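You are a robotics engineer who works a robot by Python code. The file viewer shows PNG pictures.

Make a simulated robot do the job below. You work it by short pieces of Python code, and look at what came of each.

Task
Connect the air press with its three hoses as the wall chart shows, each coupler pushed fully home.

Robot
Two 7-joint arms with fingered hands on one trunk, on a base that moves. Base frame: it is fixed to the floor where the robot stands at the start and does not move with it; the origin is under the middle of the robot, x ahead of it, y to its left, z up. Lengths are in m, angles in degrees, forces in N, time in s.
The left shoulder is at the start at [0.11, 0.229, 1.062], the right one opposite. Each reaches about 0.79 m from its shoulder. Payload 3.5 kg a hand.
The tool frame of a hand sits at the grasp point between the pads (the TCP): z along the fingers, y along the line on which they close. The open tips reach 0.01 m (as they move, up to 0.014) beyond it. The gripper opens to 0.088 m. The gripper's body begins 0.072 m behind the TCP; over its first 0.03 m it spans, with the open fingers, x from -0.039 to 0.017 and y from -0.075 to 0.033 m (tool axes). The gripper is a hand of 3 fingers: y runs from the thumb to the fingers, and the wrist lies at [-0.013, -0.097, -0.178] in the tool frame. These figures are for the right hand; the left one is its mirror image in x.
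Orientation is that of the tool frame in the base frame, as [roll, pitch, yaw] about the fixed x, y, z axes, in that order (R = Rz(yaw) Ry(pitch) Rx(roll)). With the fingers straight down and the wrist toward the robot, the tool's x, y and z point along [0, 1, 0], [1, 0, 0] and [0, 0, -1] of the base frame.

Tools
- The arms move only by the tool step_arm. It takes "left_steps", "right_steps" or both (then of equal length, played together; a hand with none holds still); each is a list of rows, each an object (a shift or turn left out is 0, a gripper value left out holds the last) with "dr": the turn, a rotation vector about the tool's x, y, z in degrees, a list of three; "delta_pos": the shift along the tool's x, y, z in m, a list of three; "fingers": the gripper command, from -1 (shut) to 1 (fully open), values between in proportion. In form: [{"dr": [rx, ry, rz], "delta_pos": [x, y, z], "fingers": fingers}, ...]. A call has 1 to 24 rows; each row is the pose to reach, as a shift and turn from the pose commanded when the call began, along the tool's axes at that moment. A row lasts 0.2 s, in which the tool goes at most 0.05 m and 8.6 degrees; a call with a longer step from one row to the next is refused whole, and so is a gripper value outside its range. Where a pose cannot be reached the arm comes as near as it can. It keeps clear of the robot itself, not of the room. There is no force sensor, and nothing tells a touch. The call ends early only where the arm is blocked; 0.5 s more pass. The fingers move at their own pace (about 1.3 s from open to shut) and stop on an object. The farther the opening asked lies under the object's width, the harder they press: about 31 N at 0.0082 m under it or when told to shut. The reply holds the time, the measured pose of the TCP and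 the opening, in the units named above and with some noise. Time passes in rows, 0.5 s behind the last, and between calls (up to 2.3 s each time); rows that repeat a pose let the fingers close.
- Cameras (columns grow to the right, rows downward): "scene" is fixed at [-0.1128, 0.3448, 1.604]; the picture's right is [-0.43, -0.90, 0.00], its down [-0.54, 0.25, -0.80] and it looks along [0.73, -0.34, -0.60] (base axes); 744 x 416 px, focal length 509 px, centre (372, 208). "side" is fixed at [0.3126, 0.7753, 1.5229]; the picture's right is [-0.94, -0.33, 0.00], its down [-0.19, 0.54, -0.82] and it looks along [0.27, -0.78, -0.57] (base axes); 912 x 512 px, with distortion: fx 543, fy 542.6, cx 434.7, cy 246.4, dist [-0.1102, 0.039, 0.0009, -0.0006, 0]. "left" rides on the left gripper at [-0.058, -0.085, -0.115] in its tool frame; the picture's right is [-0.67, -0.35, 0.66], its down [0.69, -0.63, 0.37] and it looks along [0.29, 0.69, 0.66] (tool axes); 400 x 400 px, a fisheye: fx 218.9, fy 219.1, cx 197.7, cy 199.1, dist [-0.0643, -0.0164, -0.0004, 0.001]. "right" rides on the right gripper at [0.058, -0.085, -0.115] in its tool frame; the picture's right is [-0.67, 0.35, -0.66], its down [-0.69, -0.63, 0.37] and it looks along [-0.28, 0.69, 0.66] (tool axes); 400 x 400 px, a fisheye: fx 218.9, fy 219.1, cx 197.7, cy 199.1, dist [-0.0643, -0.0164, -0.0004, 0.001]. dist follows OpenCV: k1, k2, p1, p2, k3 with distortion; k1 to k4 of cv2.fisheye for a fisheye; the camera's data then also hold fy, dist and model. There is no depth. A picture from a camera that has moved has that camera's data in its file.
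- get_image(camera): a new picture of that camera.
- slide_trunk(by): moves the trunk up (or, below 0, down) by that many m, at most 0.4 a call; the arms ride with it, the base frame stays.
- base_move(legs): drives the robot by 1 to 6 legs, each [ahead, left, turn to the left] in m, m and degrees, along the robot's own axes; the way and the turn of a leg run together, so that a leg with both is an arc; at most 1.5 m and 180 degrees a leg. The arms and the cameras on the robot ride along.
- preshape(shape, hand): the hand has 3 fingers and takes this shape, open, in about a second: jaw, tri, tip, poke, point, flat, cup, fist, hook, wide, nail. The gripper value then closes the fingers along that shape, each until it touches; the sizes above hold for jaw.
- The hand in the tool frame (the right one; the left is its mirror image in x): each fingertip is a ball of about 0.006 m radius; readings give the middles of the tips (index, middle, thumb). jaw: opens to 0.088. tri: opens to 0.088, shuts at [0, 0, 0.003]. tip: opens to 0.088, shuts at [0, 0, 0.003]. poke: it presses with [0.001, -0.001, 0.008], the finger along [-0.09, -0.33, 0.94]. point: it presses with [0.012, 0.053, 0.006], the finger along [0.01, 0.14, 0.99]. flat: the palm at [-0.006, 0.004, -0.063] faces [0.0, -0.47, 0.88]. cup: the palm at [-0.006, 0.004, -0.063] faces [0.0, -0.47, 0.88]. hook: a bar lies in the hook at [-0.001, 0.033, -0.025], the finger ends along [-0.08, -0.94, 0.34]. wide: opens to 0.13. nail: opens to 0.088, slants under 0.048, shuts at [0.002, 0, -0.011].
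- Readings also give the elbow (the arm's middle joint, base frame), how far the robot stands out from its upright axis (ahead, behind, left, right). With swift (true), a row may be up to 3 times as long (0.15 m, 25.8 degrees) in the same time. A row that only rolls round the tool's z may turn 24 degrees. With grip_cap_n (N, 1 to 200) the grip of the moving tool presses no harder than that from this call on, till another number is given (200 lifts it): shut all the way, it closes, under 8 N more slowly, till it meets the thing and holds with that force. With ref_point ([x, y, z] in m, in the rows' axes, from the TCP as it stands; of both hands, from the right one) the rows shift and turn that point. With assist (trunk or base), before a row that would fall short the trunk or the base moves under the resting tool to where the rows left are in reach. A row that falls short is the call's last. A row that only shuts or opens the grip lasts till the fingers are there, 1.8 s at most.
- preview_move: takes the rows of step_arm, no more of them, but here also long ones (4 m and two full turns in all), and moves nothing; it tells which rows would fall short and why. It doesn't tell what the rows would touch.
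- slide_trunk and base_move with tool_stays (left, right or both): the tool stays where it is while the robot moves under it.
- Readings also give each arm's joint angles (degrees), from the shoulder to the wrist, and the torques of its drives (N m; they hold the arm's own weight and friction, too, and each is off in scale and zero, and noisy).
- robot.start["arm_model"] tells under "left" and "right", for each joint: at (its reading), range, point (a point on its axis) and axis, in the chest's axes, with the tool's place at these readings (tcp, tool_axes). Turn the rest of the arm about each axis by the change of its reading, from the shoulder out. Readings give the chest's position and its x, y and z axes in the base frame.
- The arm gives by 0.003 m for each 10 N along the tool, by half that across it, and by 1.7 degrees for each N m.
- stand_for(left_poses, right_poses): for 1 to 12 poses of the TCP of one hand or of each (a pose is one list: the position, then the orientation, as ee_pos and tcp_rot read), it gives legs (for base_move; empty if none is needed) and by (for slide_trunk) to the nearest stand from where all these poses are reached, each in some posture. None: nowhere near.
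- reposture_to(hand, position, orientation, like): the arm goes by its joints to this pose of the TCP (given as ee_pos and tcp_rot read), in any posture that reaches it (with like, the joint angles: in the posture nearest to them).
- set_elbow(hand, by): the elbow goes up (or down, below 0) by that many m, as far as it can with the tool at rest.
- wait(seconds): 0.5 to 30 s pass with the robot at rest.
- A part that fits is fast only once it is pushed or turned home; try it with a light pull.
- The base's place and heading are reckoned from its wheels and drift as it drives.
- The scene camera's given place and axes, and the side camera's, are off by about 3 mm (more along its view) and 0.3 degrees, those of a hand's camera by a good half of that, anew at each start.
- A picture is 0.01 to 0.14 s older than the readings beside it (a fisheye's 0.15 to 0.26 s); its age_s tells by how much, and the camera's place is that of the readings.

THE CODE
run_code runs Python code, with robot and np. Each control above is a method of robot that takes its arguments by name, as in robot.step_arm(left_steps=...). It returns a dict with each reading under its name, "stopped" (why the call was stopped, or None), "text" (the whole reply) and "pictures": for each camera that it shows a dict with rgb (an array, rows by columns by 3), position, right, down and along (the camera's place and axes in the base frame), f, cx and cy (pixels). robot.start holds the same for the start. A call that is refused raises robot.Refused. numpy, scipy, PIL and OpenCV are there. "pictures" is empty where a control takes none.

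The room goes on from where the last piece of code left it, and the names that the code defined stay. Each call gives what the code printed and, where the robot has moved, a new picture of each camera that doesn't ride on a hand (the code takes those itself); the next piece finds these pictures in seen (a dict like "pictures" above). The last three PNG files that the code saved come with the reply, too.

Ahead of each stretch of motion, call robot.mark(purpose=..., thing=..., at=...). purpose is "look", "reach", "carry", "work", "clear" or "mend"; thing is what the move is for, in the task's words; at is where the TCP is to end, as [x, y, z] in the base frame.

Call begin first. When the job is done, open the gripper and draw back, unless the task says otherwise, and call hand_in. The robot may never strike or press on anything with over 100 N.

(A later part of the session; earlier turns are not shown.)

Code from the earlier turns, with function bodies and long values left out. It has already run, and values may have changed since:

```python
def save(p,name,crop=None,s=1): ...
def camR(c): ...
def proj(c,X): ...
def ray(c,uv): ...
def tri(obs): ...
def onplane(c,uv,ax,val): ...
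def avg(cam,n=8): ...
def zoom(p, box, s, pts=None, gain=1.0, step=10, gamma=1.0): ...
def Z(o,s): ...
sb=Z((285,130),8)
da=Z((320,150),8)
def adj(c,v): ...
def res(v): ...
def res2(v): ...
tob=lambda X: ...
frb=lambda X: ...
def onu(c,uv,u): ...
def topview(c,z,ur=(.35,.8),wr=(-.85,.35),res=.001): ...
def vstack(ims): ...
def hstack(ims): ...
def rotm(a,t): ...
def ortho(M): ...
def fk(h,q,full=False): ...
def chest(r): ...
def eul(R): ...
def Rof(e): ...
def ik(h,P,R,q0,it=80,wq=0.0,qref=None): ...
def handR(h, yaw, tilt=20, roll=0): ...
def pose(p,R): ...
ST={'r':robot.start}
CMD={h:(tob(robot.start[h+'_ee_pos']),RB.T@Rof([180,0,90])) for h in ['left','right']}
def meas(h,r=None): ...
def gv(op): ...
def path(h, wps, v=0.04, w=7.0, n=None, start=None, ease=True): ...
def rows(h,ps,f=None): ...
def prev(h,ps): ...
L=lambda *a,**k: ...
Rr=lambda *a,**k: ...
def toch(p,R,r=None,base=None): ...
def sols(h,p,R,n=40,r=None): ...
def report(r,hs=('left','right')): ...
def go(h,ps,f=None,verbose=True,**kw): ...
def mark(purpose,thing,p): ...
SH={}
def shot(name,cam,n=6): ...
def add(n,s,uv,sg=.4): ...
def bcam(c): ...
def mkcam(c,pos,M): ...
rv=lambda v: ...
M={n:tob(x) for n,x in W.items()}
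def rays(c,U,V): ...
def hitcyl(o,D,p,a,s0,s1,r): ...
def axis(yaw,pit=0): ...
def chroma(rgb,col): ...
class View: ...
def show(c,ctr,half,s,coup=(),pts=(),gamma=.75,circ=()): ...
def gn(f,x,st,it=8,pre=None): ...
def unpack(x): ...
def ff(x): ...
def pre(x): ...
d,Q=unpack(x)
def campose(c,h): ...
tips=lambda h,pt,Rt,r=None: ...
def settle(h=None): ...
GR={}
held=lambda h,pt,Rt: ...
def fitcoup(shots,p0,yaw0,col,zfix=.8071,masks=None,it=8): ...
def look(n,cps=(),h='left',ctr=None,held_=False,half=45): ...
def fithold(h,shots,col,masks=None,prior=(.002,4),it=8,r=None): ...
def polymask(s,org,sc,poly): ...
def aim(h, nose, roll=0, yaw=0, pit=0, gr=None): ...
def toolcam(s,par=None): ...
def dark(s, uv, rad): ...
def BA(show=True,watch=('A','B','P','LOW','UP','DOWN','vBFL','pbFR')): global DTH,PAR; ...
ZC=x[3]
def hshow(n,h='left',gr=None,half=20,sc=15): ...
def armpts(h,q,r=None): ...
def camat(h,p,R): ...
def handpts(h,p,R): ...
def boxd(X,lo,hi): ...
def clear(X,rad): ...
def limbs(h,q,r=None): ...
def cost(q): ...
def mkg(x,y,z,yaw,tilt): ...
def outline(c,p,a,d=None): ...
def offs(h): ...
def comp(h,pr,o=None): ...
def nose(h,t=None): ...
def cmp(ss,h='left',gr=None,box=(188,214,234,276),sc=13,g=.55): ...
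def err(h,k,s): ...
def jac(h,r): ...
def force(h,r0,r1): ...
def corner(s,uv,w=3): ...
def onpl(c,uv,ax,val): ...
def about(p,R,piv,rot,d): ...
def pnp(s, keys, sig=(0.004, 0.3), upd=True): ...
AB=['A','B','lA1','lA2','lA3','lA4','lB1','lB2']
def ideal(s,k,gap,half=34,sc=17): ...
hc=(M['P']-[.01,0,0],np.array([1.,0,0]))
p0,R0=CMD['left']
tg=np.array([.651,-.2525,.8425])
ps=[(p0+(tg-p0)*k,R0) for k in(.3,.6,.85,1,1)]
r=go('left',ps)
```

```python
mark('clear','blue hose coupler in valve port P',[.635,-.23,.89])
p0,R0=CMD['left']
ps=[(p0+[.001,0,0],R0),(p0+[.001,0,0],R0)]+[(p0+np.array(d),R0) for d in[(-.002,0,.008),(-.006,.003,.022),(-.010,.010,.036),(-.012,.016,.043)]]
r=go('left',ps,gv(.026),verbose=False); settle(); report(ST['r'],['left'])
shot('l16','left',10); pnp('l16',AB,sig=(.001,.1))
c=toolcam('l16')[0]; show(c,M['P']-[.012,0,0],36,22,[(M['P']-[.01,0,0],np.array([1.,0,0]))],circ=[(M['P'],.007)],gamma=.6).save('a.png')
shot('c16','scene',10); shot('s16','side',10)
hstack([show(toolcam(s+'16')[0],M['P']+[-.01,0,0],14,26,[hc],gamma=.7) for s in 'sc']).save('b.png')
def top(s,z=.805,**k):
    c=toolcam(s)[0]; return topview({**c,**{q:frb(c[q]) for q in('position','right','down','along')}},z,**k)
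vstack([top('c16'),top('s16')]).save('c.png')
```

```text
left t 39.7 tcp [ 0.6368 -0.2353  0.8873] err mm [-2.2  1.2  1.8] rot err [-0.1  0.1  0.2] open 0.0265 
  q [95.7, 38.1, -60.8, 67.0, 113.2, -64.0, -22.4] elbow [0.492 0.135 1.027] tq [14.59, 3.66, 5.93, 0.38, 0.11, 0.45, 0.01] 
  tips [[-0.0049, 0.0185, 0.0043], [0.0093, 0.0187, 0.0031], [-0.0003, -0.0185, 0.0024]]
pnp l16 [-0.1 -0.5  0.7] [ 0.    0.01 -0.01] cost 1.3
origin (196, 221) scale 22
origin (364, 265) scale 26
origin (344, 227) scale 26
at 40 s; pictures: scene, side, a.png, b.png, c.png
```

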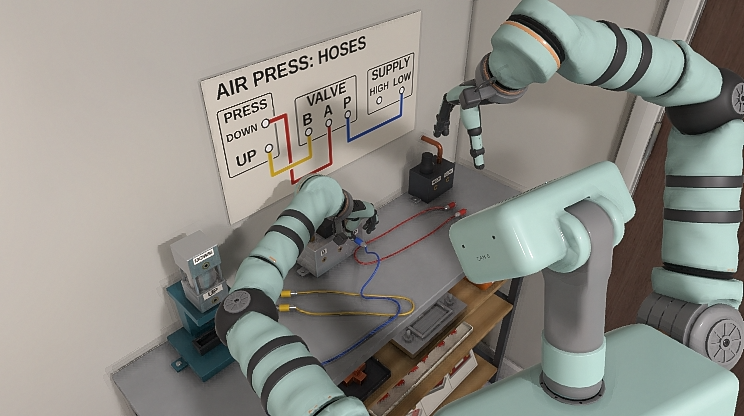

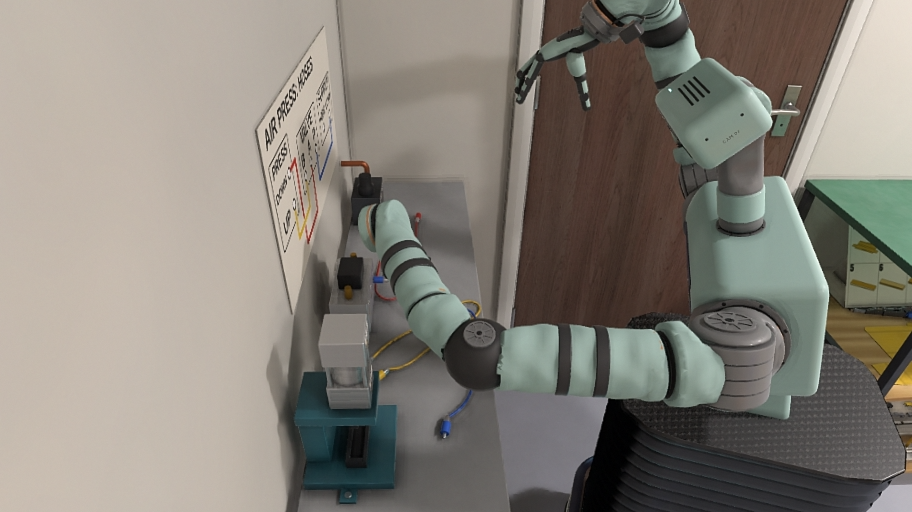

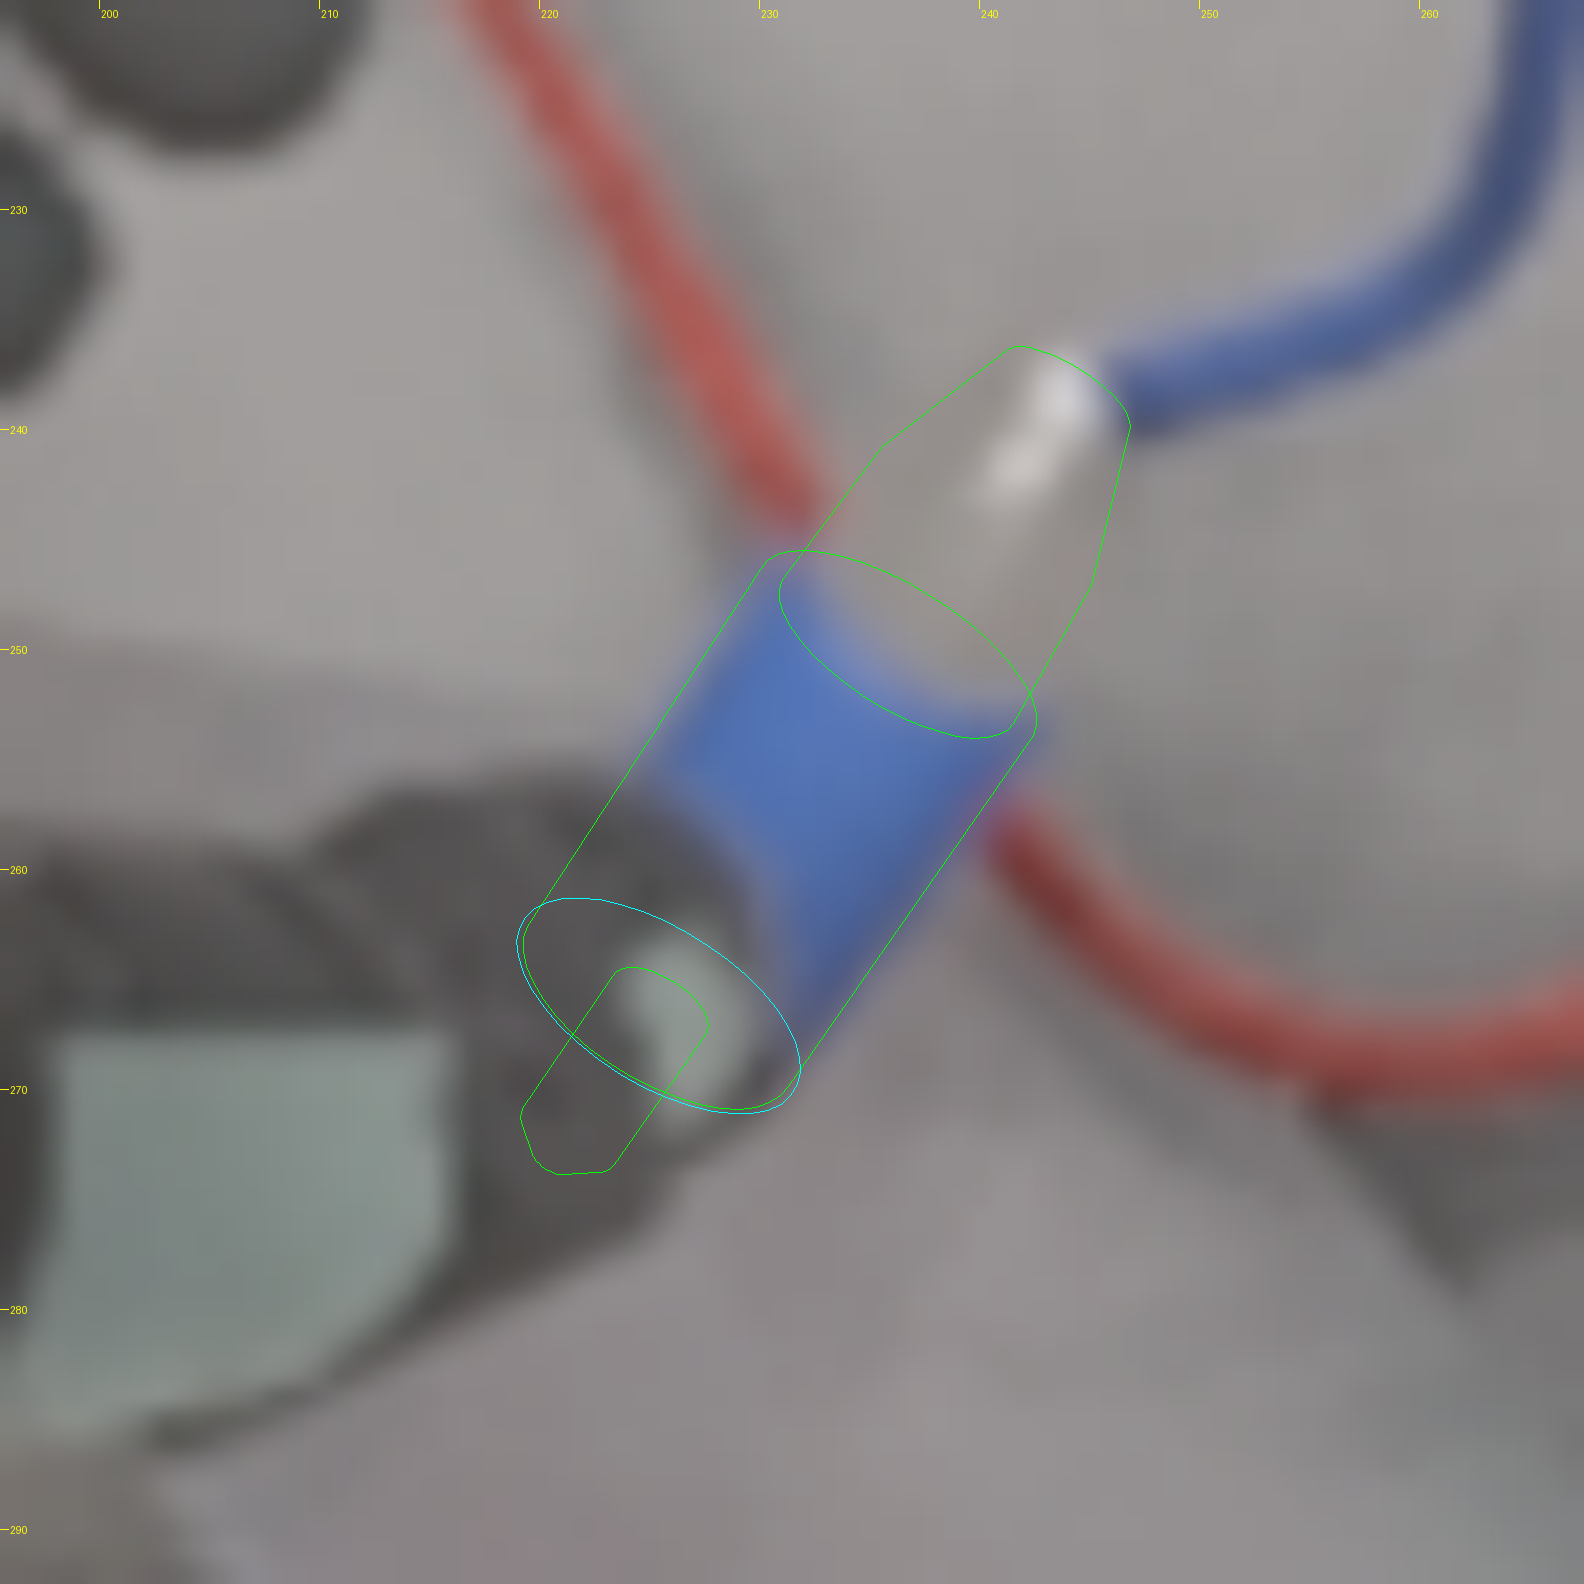

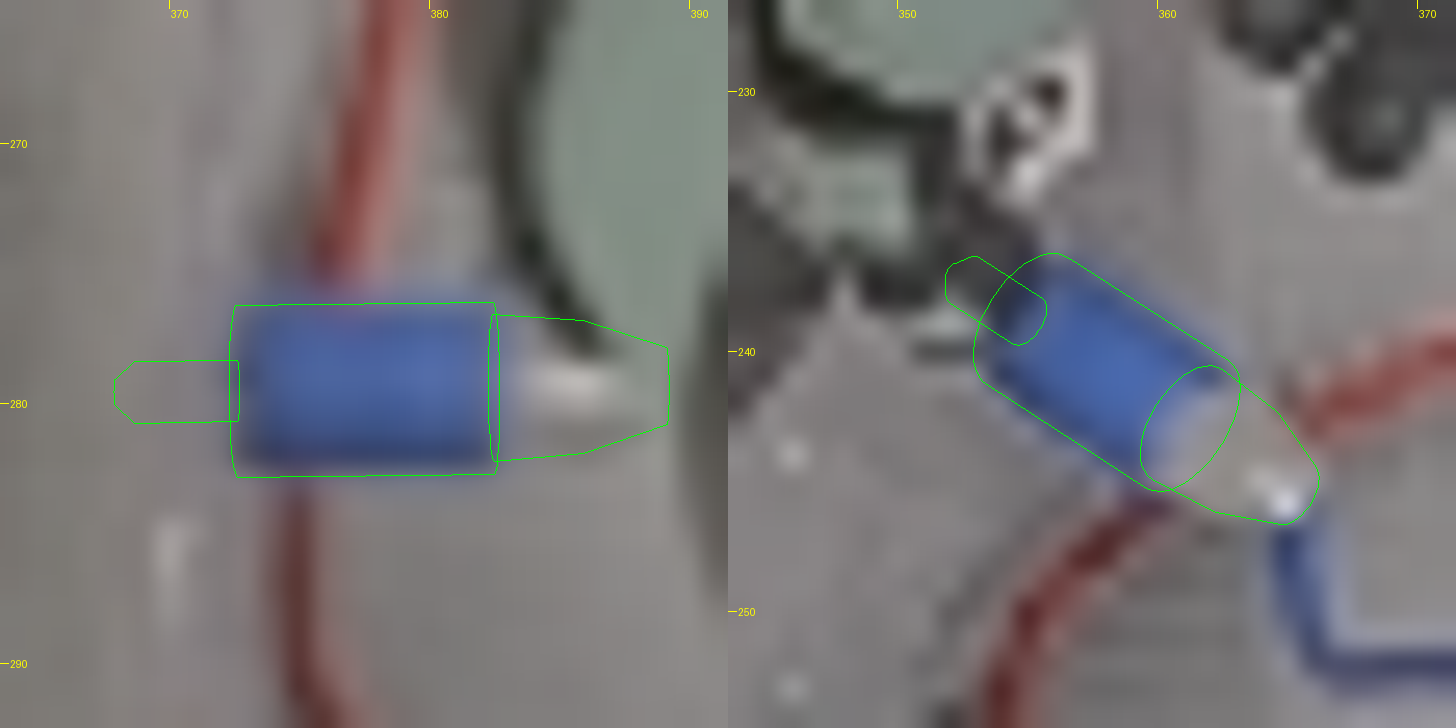

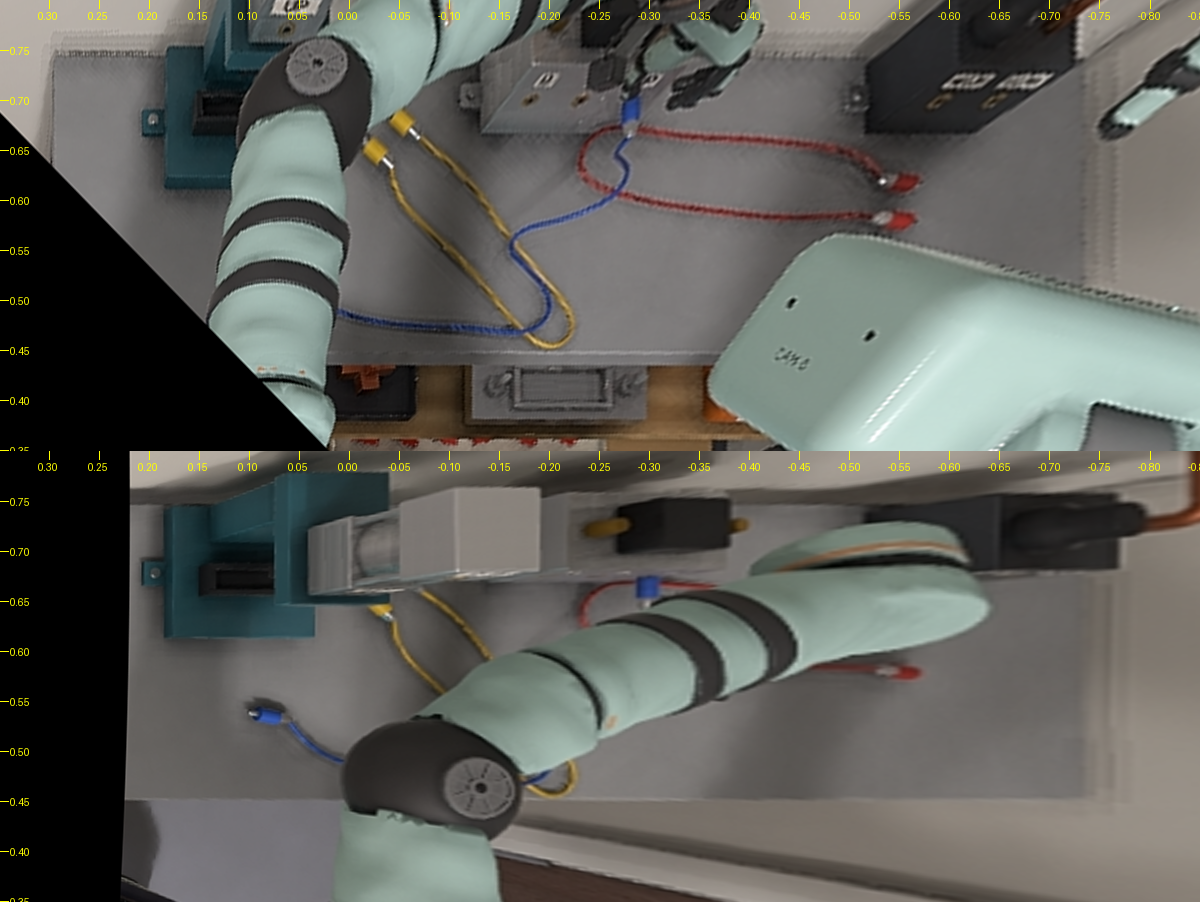

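```python
Q['B2']=fitcoup(['s16'],[.535,.083,ZC],80,'blue',zfix=ZC)
def fake(base,r=None):
    # readings as they would be with the base at (u,w,heading from the start heading)
    r=dict(r or ST['r']); x,y,hd=r['robot x, y, heading']; b0=np.array([x,y,0]); Rz=rv([0,0,np.radians(base[2]-hd)]); b1=frb([base[0],base[1],0])
    r['chest position']=b1+Rz@(np.array(r['chest position'])-b0); r['chest axes']=np.array(r['chest axes'])@Rz.T; return r
def track(h,q,poses,r):
    out=[]; p0,R0,_=armpts(h,q,r)
    for p,R in poses:
        for pp,RR in path(h,[(p,R)],start=(p0,R0),ease=False): q,e=ik(h,*toch(pp,RR,r),q)
        p0,R0=p,R; X,rad=limbs(h,q,r); print('  ',q.round(),'err %.3f'%e,'elbow',armpts(h,q,r)[2][3].round(2),'clear arm %.3f'%clear(X,rad)[4:].min())
    return q
g0=mkg(7,-1.5,4.5,-9,8)
for b in[(.055,-.24,-4),(.07,-.25,0),(.05,-.26,-5),(.09,-.28,5)]:
    r=fake(b); print(b,'right elbow',armpts('right',r['right_joint angles'],r)[2][3].round(2))
    track('left',np.array(ST['r']['left_joint angles']),[(np.array([.535,.075,.9]),L(75,7)),(np.array([.535,.075,.811]),L(75,7)),(np.array([.52,-.1,.95]),L(45,7)),(np.array([.52,-.45,.92]),L(5,7)),aim('left',M['LOW']+[.02,0,0],-5,gr=g0)],r)
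```

```text
fit [ 0.5353  0.0855 77.7039] [0.     0.0001 0.4355]
(0.055, -0.24, -4) right elbow [ 0.16 -0.63  1.32]
   [ 76. 147. -84. 141.  92. -36.  38.] err 0.057 elbow [0.24 0.18 1.2 ] clear arm 0.088
   [  68.  144. -101.  141.   34.  -22.   80.] err 0.000 elbow [0.26 0.18 1.2 ] clear arm 0.082
   [ 58. 147. -42. 144. 128. -34.  14.] err 0.020 elbow [0.27 0.14 1.24] clear arm 0.156
   [-65. 147.  95. 110.  97. -53.  38.] err 0.109 elbow [0.51 0.   1.14] clear arm 0.117
   [-66. 147.  82. 104. 106. -21. -10.] err 0.223 elbow [0.51 0.   1.13] clear arm 0.096
(0.07, -0.25, 0) right elbow [ 0.2  -0.63  1.32]
   [ 88. 147. -88. 142.  93. -46.  39.] err 0.031 elbow [0.22 0.2  1.17] clear arm 0.090
   [  87.  143. -110.  142.   52.  -31.   59.] err 0.000 elbow [0.23 0.2  1.16] clear arm 0.082
   [ 170.  134. -131.  144.  115.  -94.   48.] err 0.026 elbow [0.35 0.21 1.03] clear arm 0.149
   [ 148.   45. -123.  114.  102.  -22.   36.] err 0.000 elbow [ 0.49 -0.12  1.26] clear arm 0.187
   [109.  15. -86.  37. 137. -54. -33.] err 0.000 elbow [ 0.52 -0.25  1.05] clear arm -0.029
(0.05, -0.26, -5) right elbow [ 0.15 -0.65  1.32]
   [ 97. 147. -99. 136.  94. -49.  34.] err 0.060 elbow [0.23 0.18 1.14] clear arm 0.076
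   [ 60. 145. -98. 137.  15. -14.  95.] err 0.000 elbow [0.27 0.14 1.22] clear arm 0.082
   [ 71. 147. -56. 144. 127. -40.  12.] err 0.016 elbow [0.25 0.14 1.22] clear arm 0.158
   [-64. 147.  93. 112.  99. -53.  35.] err 0.066 elbow [ 0.51 -0.03  1.14] clear arm 0.134
   [-66. 147.  80. 101. 119. -22. -23.] err 0.199 elbow [ 0.51 -0.02  1.13] clear arm 0.096
(0.09, -0.28, 5) right elbow [ 0.25 -0.65  1.32]
   [ 96. 147. -94. 141.  96. -48.  31.] err 0.024 elbow [0.2  0.19 1.14] clear arm 0.097
   [  89.  142. -110.  141.   57.  -30.   51.] err 0.000 elbow [0.22 0.19 1.15] clear arm 0.082
   [ 170.  134. -131.  144.  117.  -91.   43.] err 0.027 elbow [0.33 0.2  1.04] clear arm 0.148
   [ 153.   41. -125.  117.  101.  -16.   36.] err 0.000 elbow [ 0.48 -0.13  1.27] clear arm 0.187
   [110.  16. -88.  46. 135. -50. -30.] err 0.000 elbow [ 0.54 -0.24  1.05] clear arm -0.029
at 40 s; pictures: none, as the robot has not moved
```

```python
for nm,a_,b_ in[('regulator top',sb(1140,192),da(358,197)),('pipe bend',sb(1228,118),da(358,105))]:
    print(nm,tri([(toolcam('0scene')[0],a_),(toolcam('0side')[0],b_)]))
def yawof(a): return np.degrees(np.arctan2(a[1],a[0]))
def grasp_pose(h,cp_,s=-.0075,tilt=8,roll=4):
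    pc,a=cp_; R=handR(h,yawof(a),tilt,-roll if h=='left' else roll); g=pc+s*a; g[2]=.8105
    return g+R[:,1]*[1,1,0]*.0008,R
g,Rg=grasp_pose('left',Q['B2']); o=(np.array([-.0018,.0006,.0026]),offs('left')[1])
mark('reach','second blue hose coupler',g)
wp=[(np.array([.575,-.13,.925]),L(30,8,-6)),(np.array([.54,.03,.895]),L(68,8,-4)),comp('left',(g+[0,0,.024],Rg),o)]
prev('left',wp+[comp('left',(g,Rg),o)])
r=go('left',path('left',wp),gv(.024),verbose=False); settle(); report(ST['r'],['left'])
shot('l17','left'); shot('s17','side'); shot('c17','scene')
c,t=toolcam('l17'); show(c,Q['B2'][0],45,14,[Q['B2']],list(tips('left',*t)),gamma=.6).save('a.png')
hstack([show(toolcam(s+'17')[0],Q['B2'][0],22,16,[Q['B2']],gamma=.7) for s in 'sc']).save('b.png')
vstack([top('c17'),top('s17')]).save('c.png')
```

```text
regulator top (array([ 0.7052, -0.5484,  0.9268]), [[-0.0, 0.1], [-0.0, -0.1]])
pipe bend (array([ 0.7088, -0.5979,  0.9327]), [[0.0, -0.0], [0.0, 0.0]])
every row is in reach
left fingertips at the last pose, as now bent (base frame): [[0.492, 0.26, 0.807], [0.49, 0.273, 0.81], [0.454, 0.259, 0.807]]
left t 44.3 tcp [0.5353 0.0775 0.835 ] err mm [-1.   0.1  3.1] rot err [ 0.2 -0.  -0.2] open 0.0249 
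  q [93.0, 86.9, -84.7, 141.9, 72.6, -96.3, 121.1] elbow [0.425 0.363 1.091] tq [7.21, 3.3, 4.98, -0.2, -0.4, -0.03, 0.04] 
  tips [[-0.0054, 0.0186, 0.0043], [0.0084, 0.0176, 0.0033], [0.0006, -0.0178, 0.002]]
origin (183, 212) scale 14
origin (424, 406) scale 16
origin (252, 350) scale 16
at 44 s; pictures: scene, side, a.png, b.png, c.png
```

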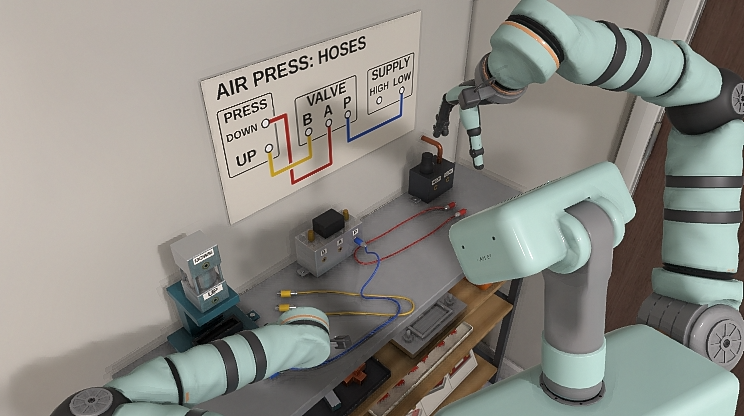

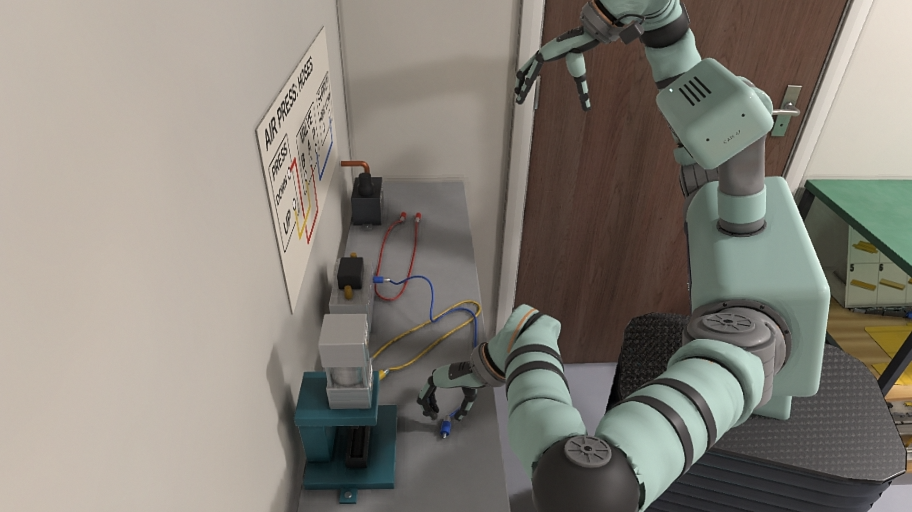

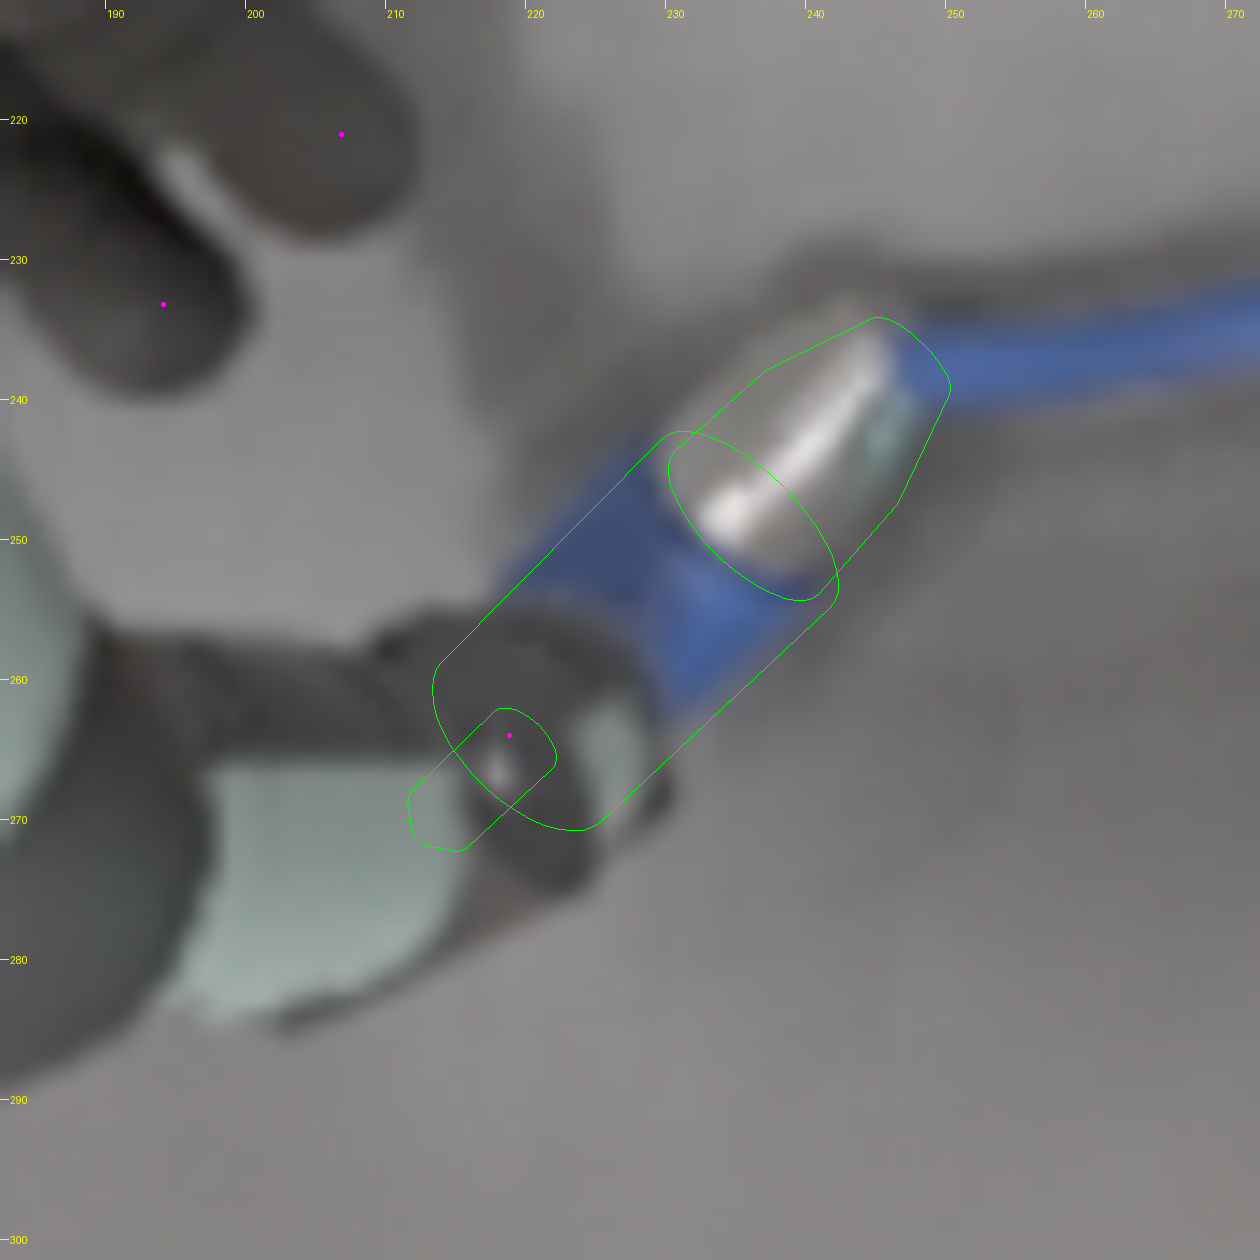

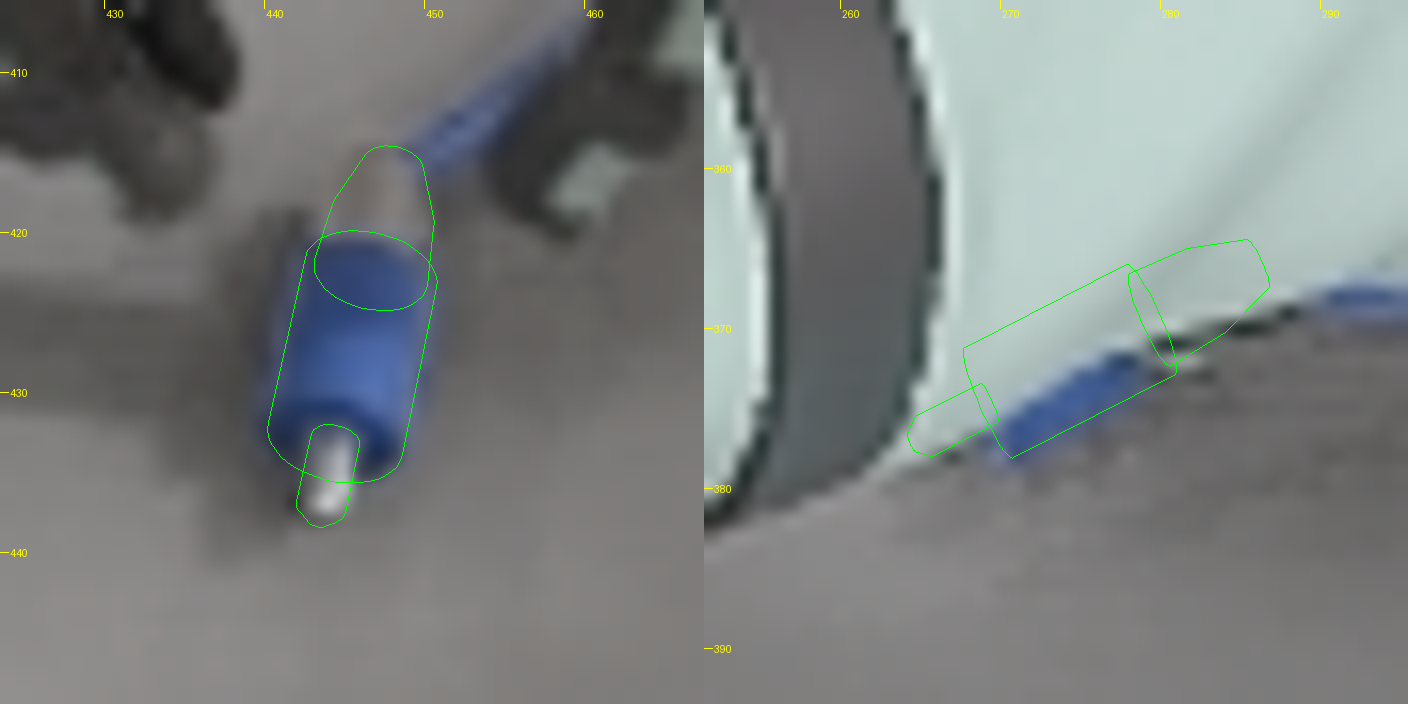

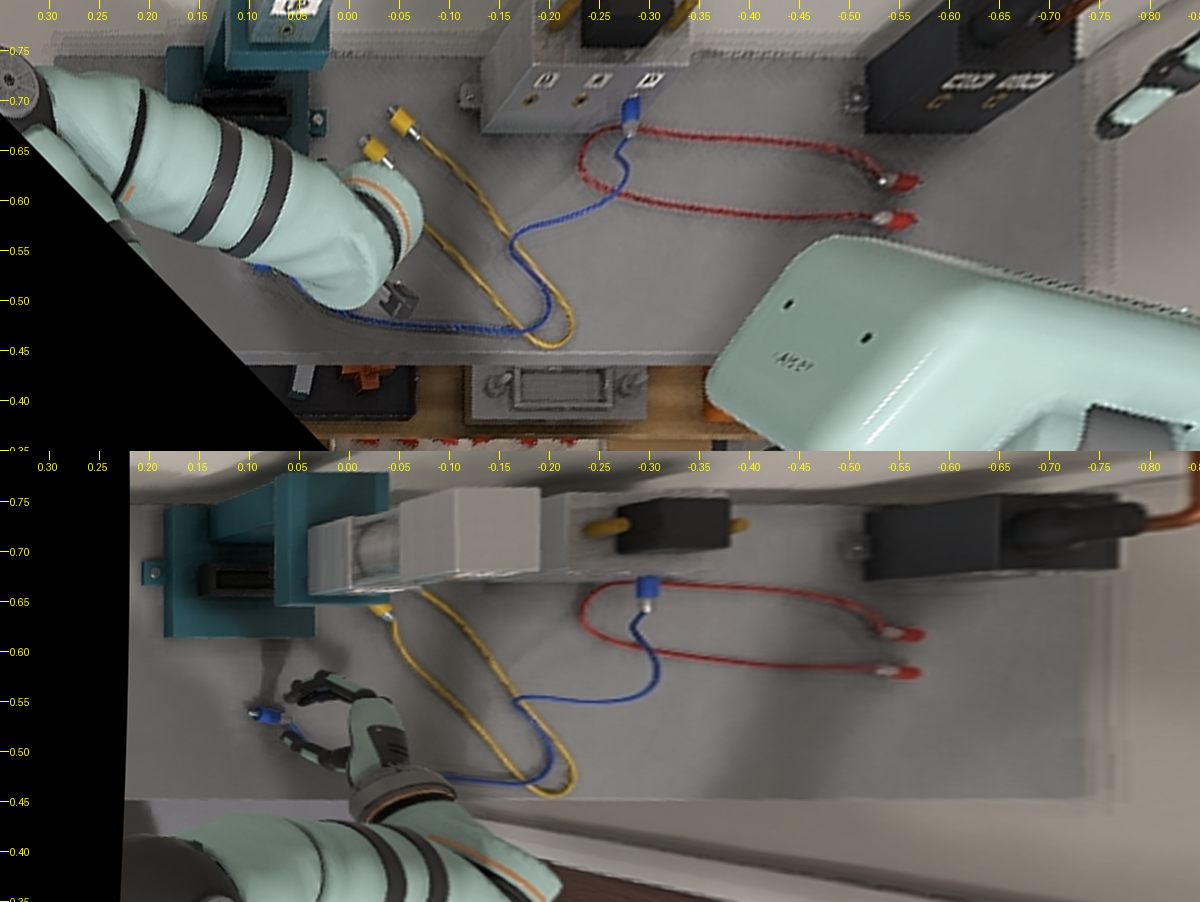

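```python
Q['B2']=(Q['B2'][0]+[.001,-.0003,0],Q['B2'][1]); g,Rg=grasp_pose('left',Q['B2']); g[2]=.8102
pg,Rg_=comp('left',(g,Rg)); p0,R0=CMD['left']
r=go('left',[(p0+(pg-p0)*k,Rg_) for k in(.35,.75,1,1,1)],[gv(.020)]*4+[-1],grip_cap_n=5)
GR['left']=mkg(7.8,-1.6,4.0,-4,8)
shot('l18','left'); shot('s18','side'); shot('c18','scene'); hshow(['l18','s18','c18']).save('a.png'); cmp(['l6','l18']).save('b.png')
print(tips('left',*meas('left')))
```

```text
left t 46.3 tcp [0.5348 0.0766 0.8105] err mm [-1.7 -1.1  3.4] rot err [-0.1  0.4 -0.2] open 0.0102 
  q [90.5, 84.5, -87.6, 140.3, 67.4, -94.6, 123.2] elbow [0.431 0.358 1.082] tq [5.5, 4.03, 3.42, -0.27, -0.25, 0.07, 0.05] 
  tips [[-0.0052, 0.0091, 0.0034], [0.0113, 0.0091, 0.0028], [0.0004, -0.0134, 0.0025]]
origin (176, 224) scale 10
origin (425, 407) scale 14
origin (254, 351) scale 14
[[0.5429 0.07   0.807 ]
 [0.5462 0.0859 0.8098]
 [0.522  0.0801 0.8072]]
at 46 s; pictures: scene, side, a.png, b.png
```

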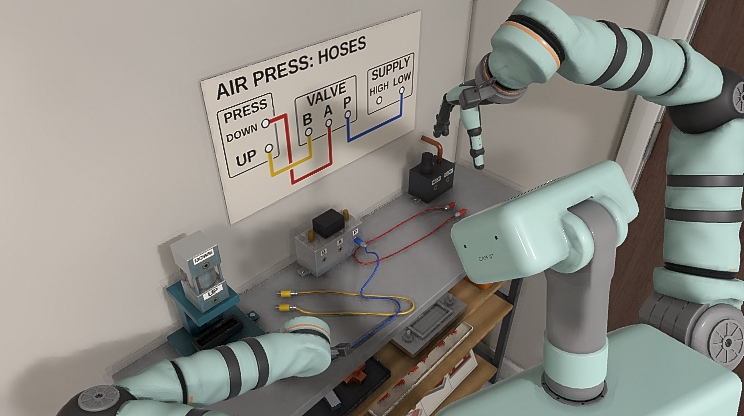

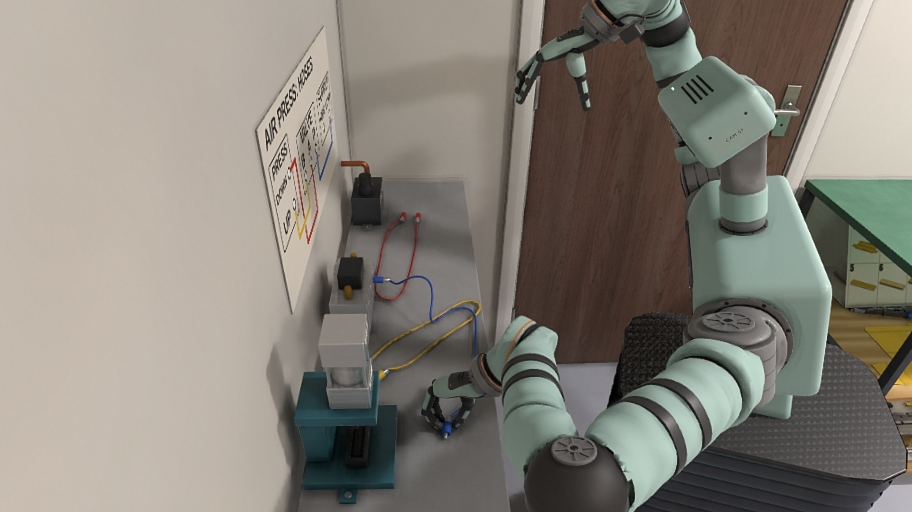

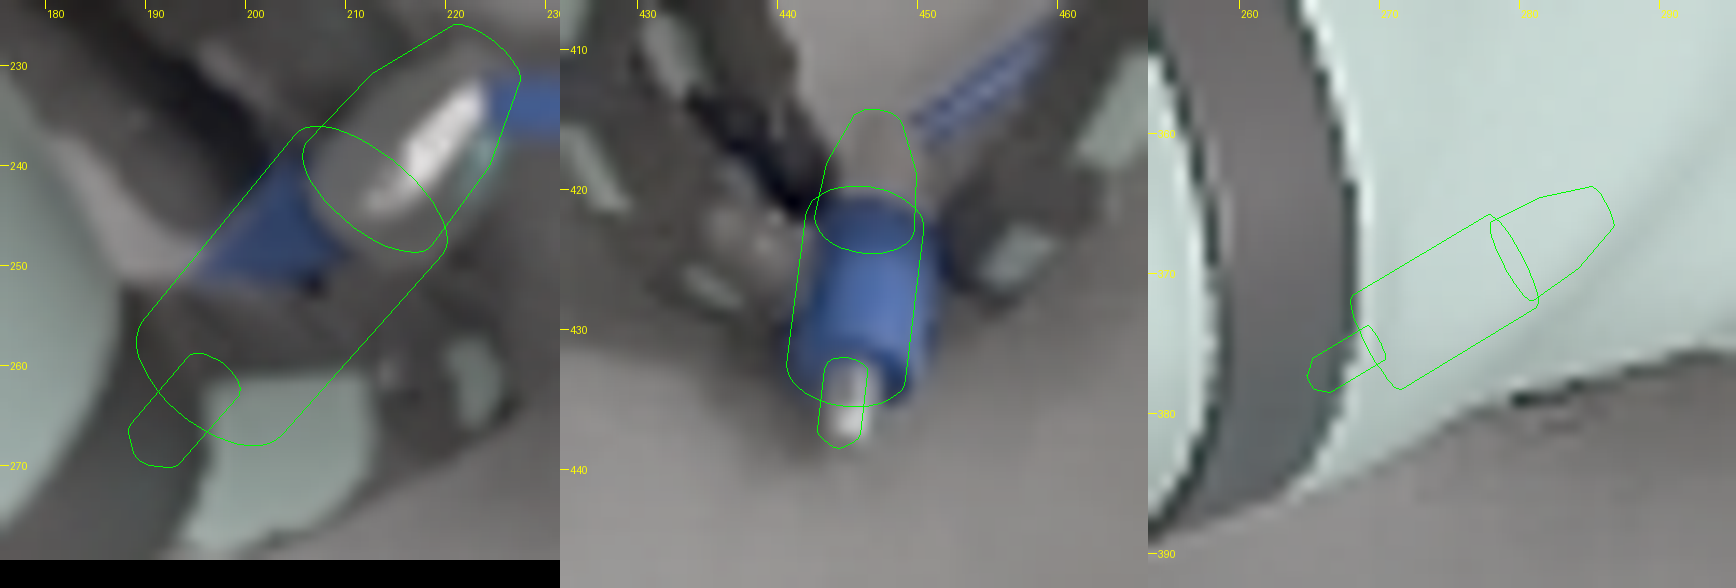

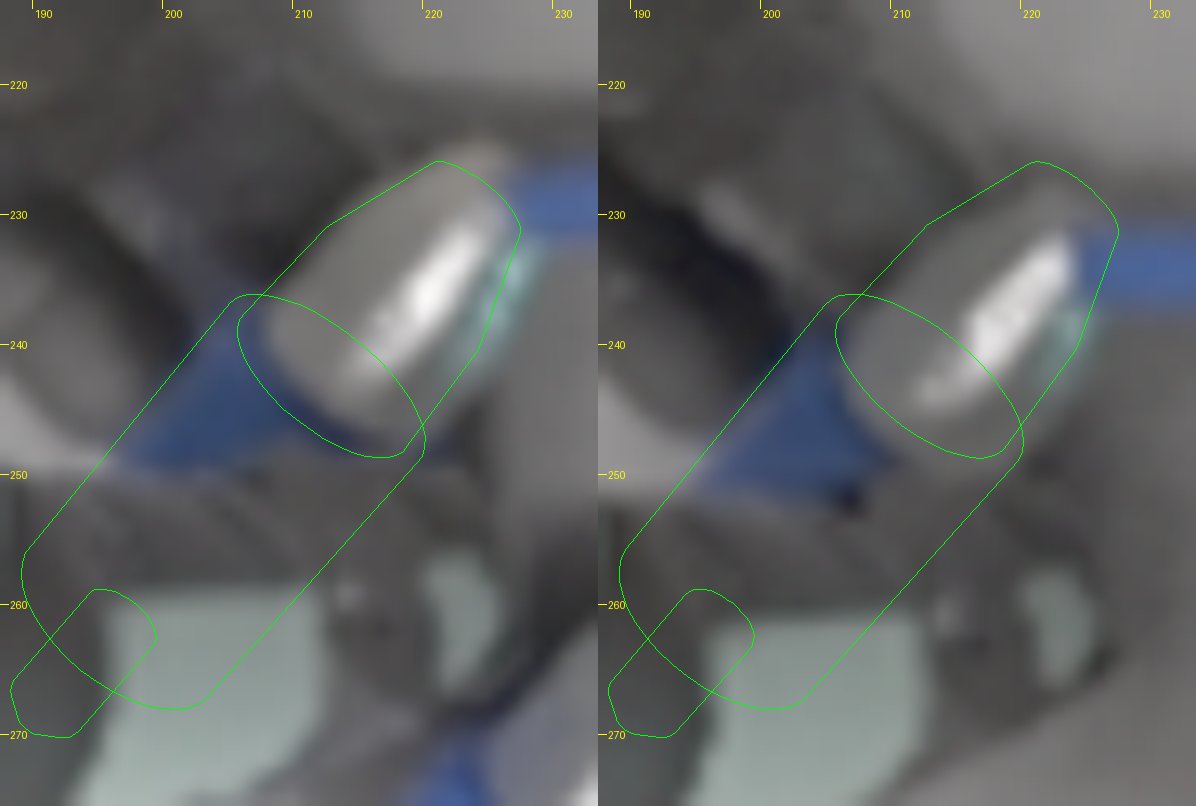

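```python
mark('carry','second blue hose coupler to supply port LOW',M['LOW']+[-.018,0,.004])
p0,R0=CMD['left']
r=go('left',[(p0+np.array(d),R0) for d in[(0,0,.004),(.001,0,.012),(.004,0,.024),(.008,0,.038),(.011,0,.046)]])
GR['left']=mkg(8.8,-2.0,4.0,-6,8)
shot('l19','left'); shot('s19','side'); shot('c19','scene'); hshow(['l19','s19','c19']).save('a.png'); cmp(['l18','l19']).save('b.png')
```

```text
left t 47.8 tcp [0.5464 0.078  0.8555] err mm [-1.1  0.3  2.4] rot err [-0.   0.4 -0.2] open 0.0078 
  q [96.1, 88.0, -83.8, 139.6, 76.8, -94.7, 117.4] elbow [0.423 0.366 1.106] tq [7.96, 3.39, 5.36, -0.86, -0.36, 0.06, -0.02] 
  tips [[-0.0047, 0.0088, 0.0046], [0.0106, 0.0094, 0.005], [-0.0002, -0.0119, 0.0023]]
origin (176, 226) scale 10
origin (418, 390) scale 14
origin (246, 333) scale 14
at 48 s; pictures: scene, side, a.png, b.png
```

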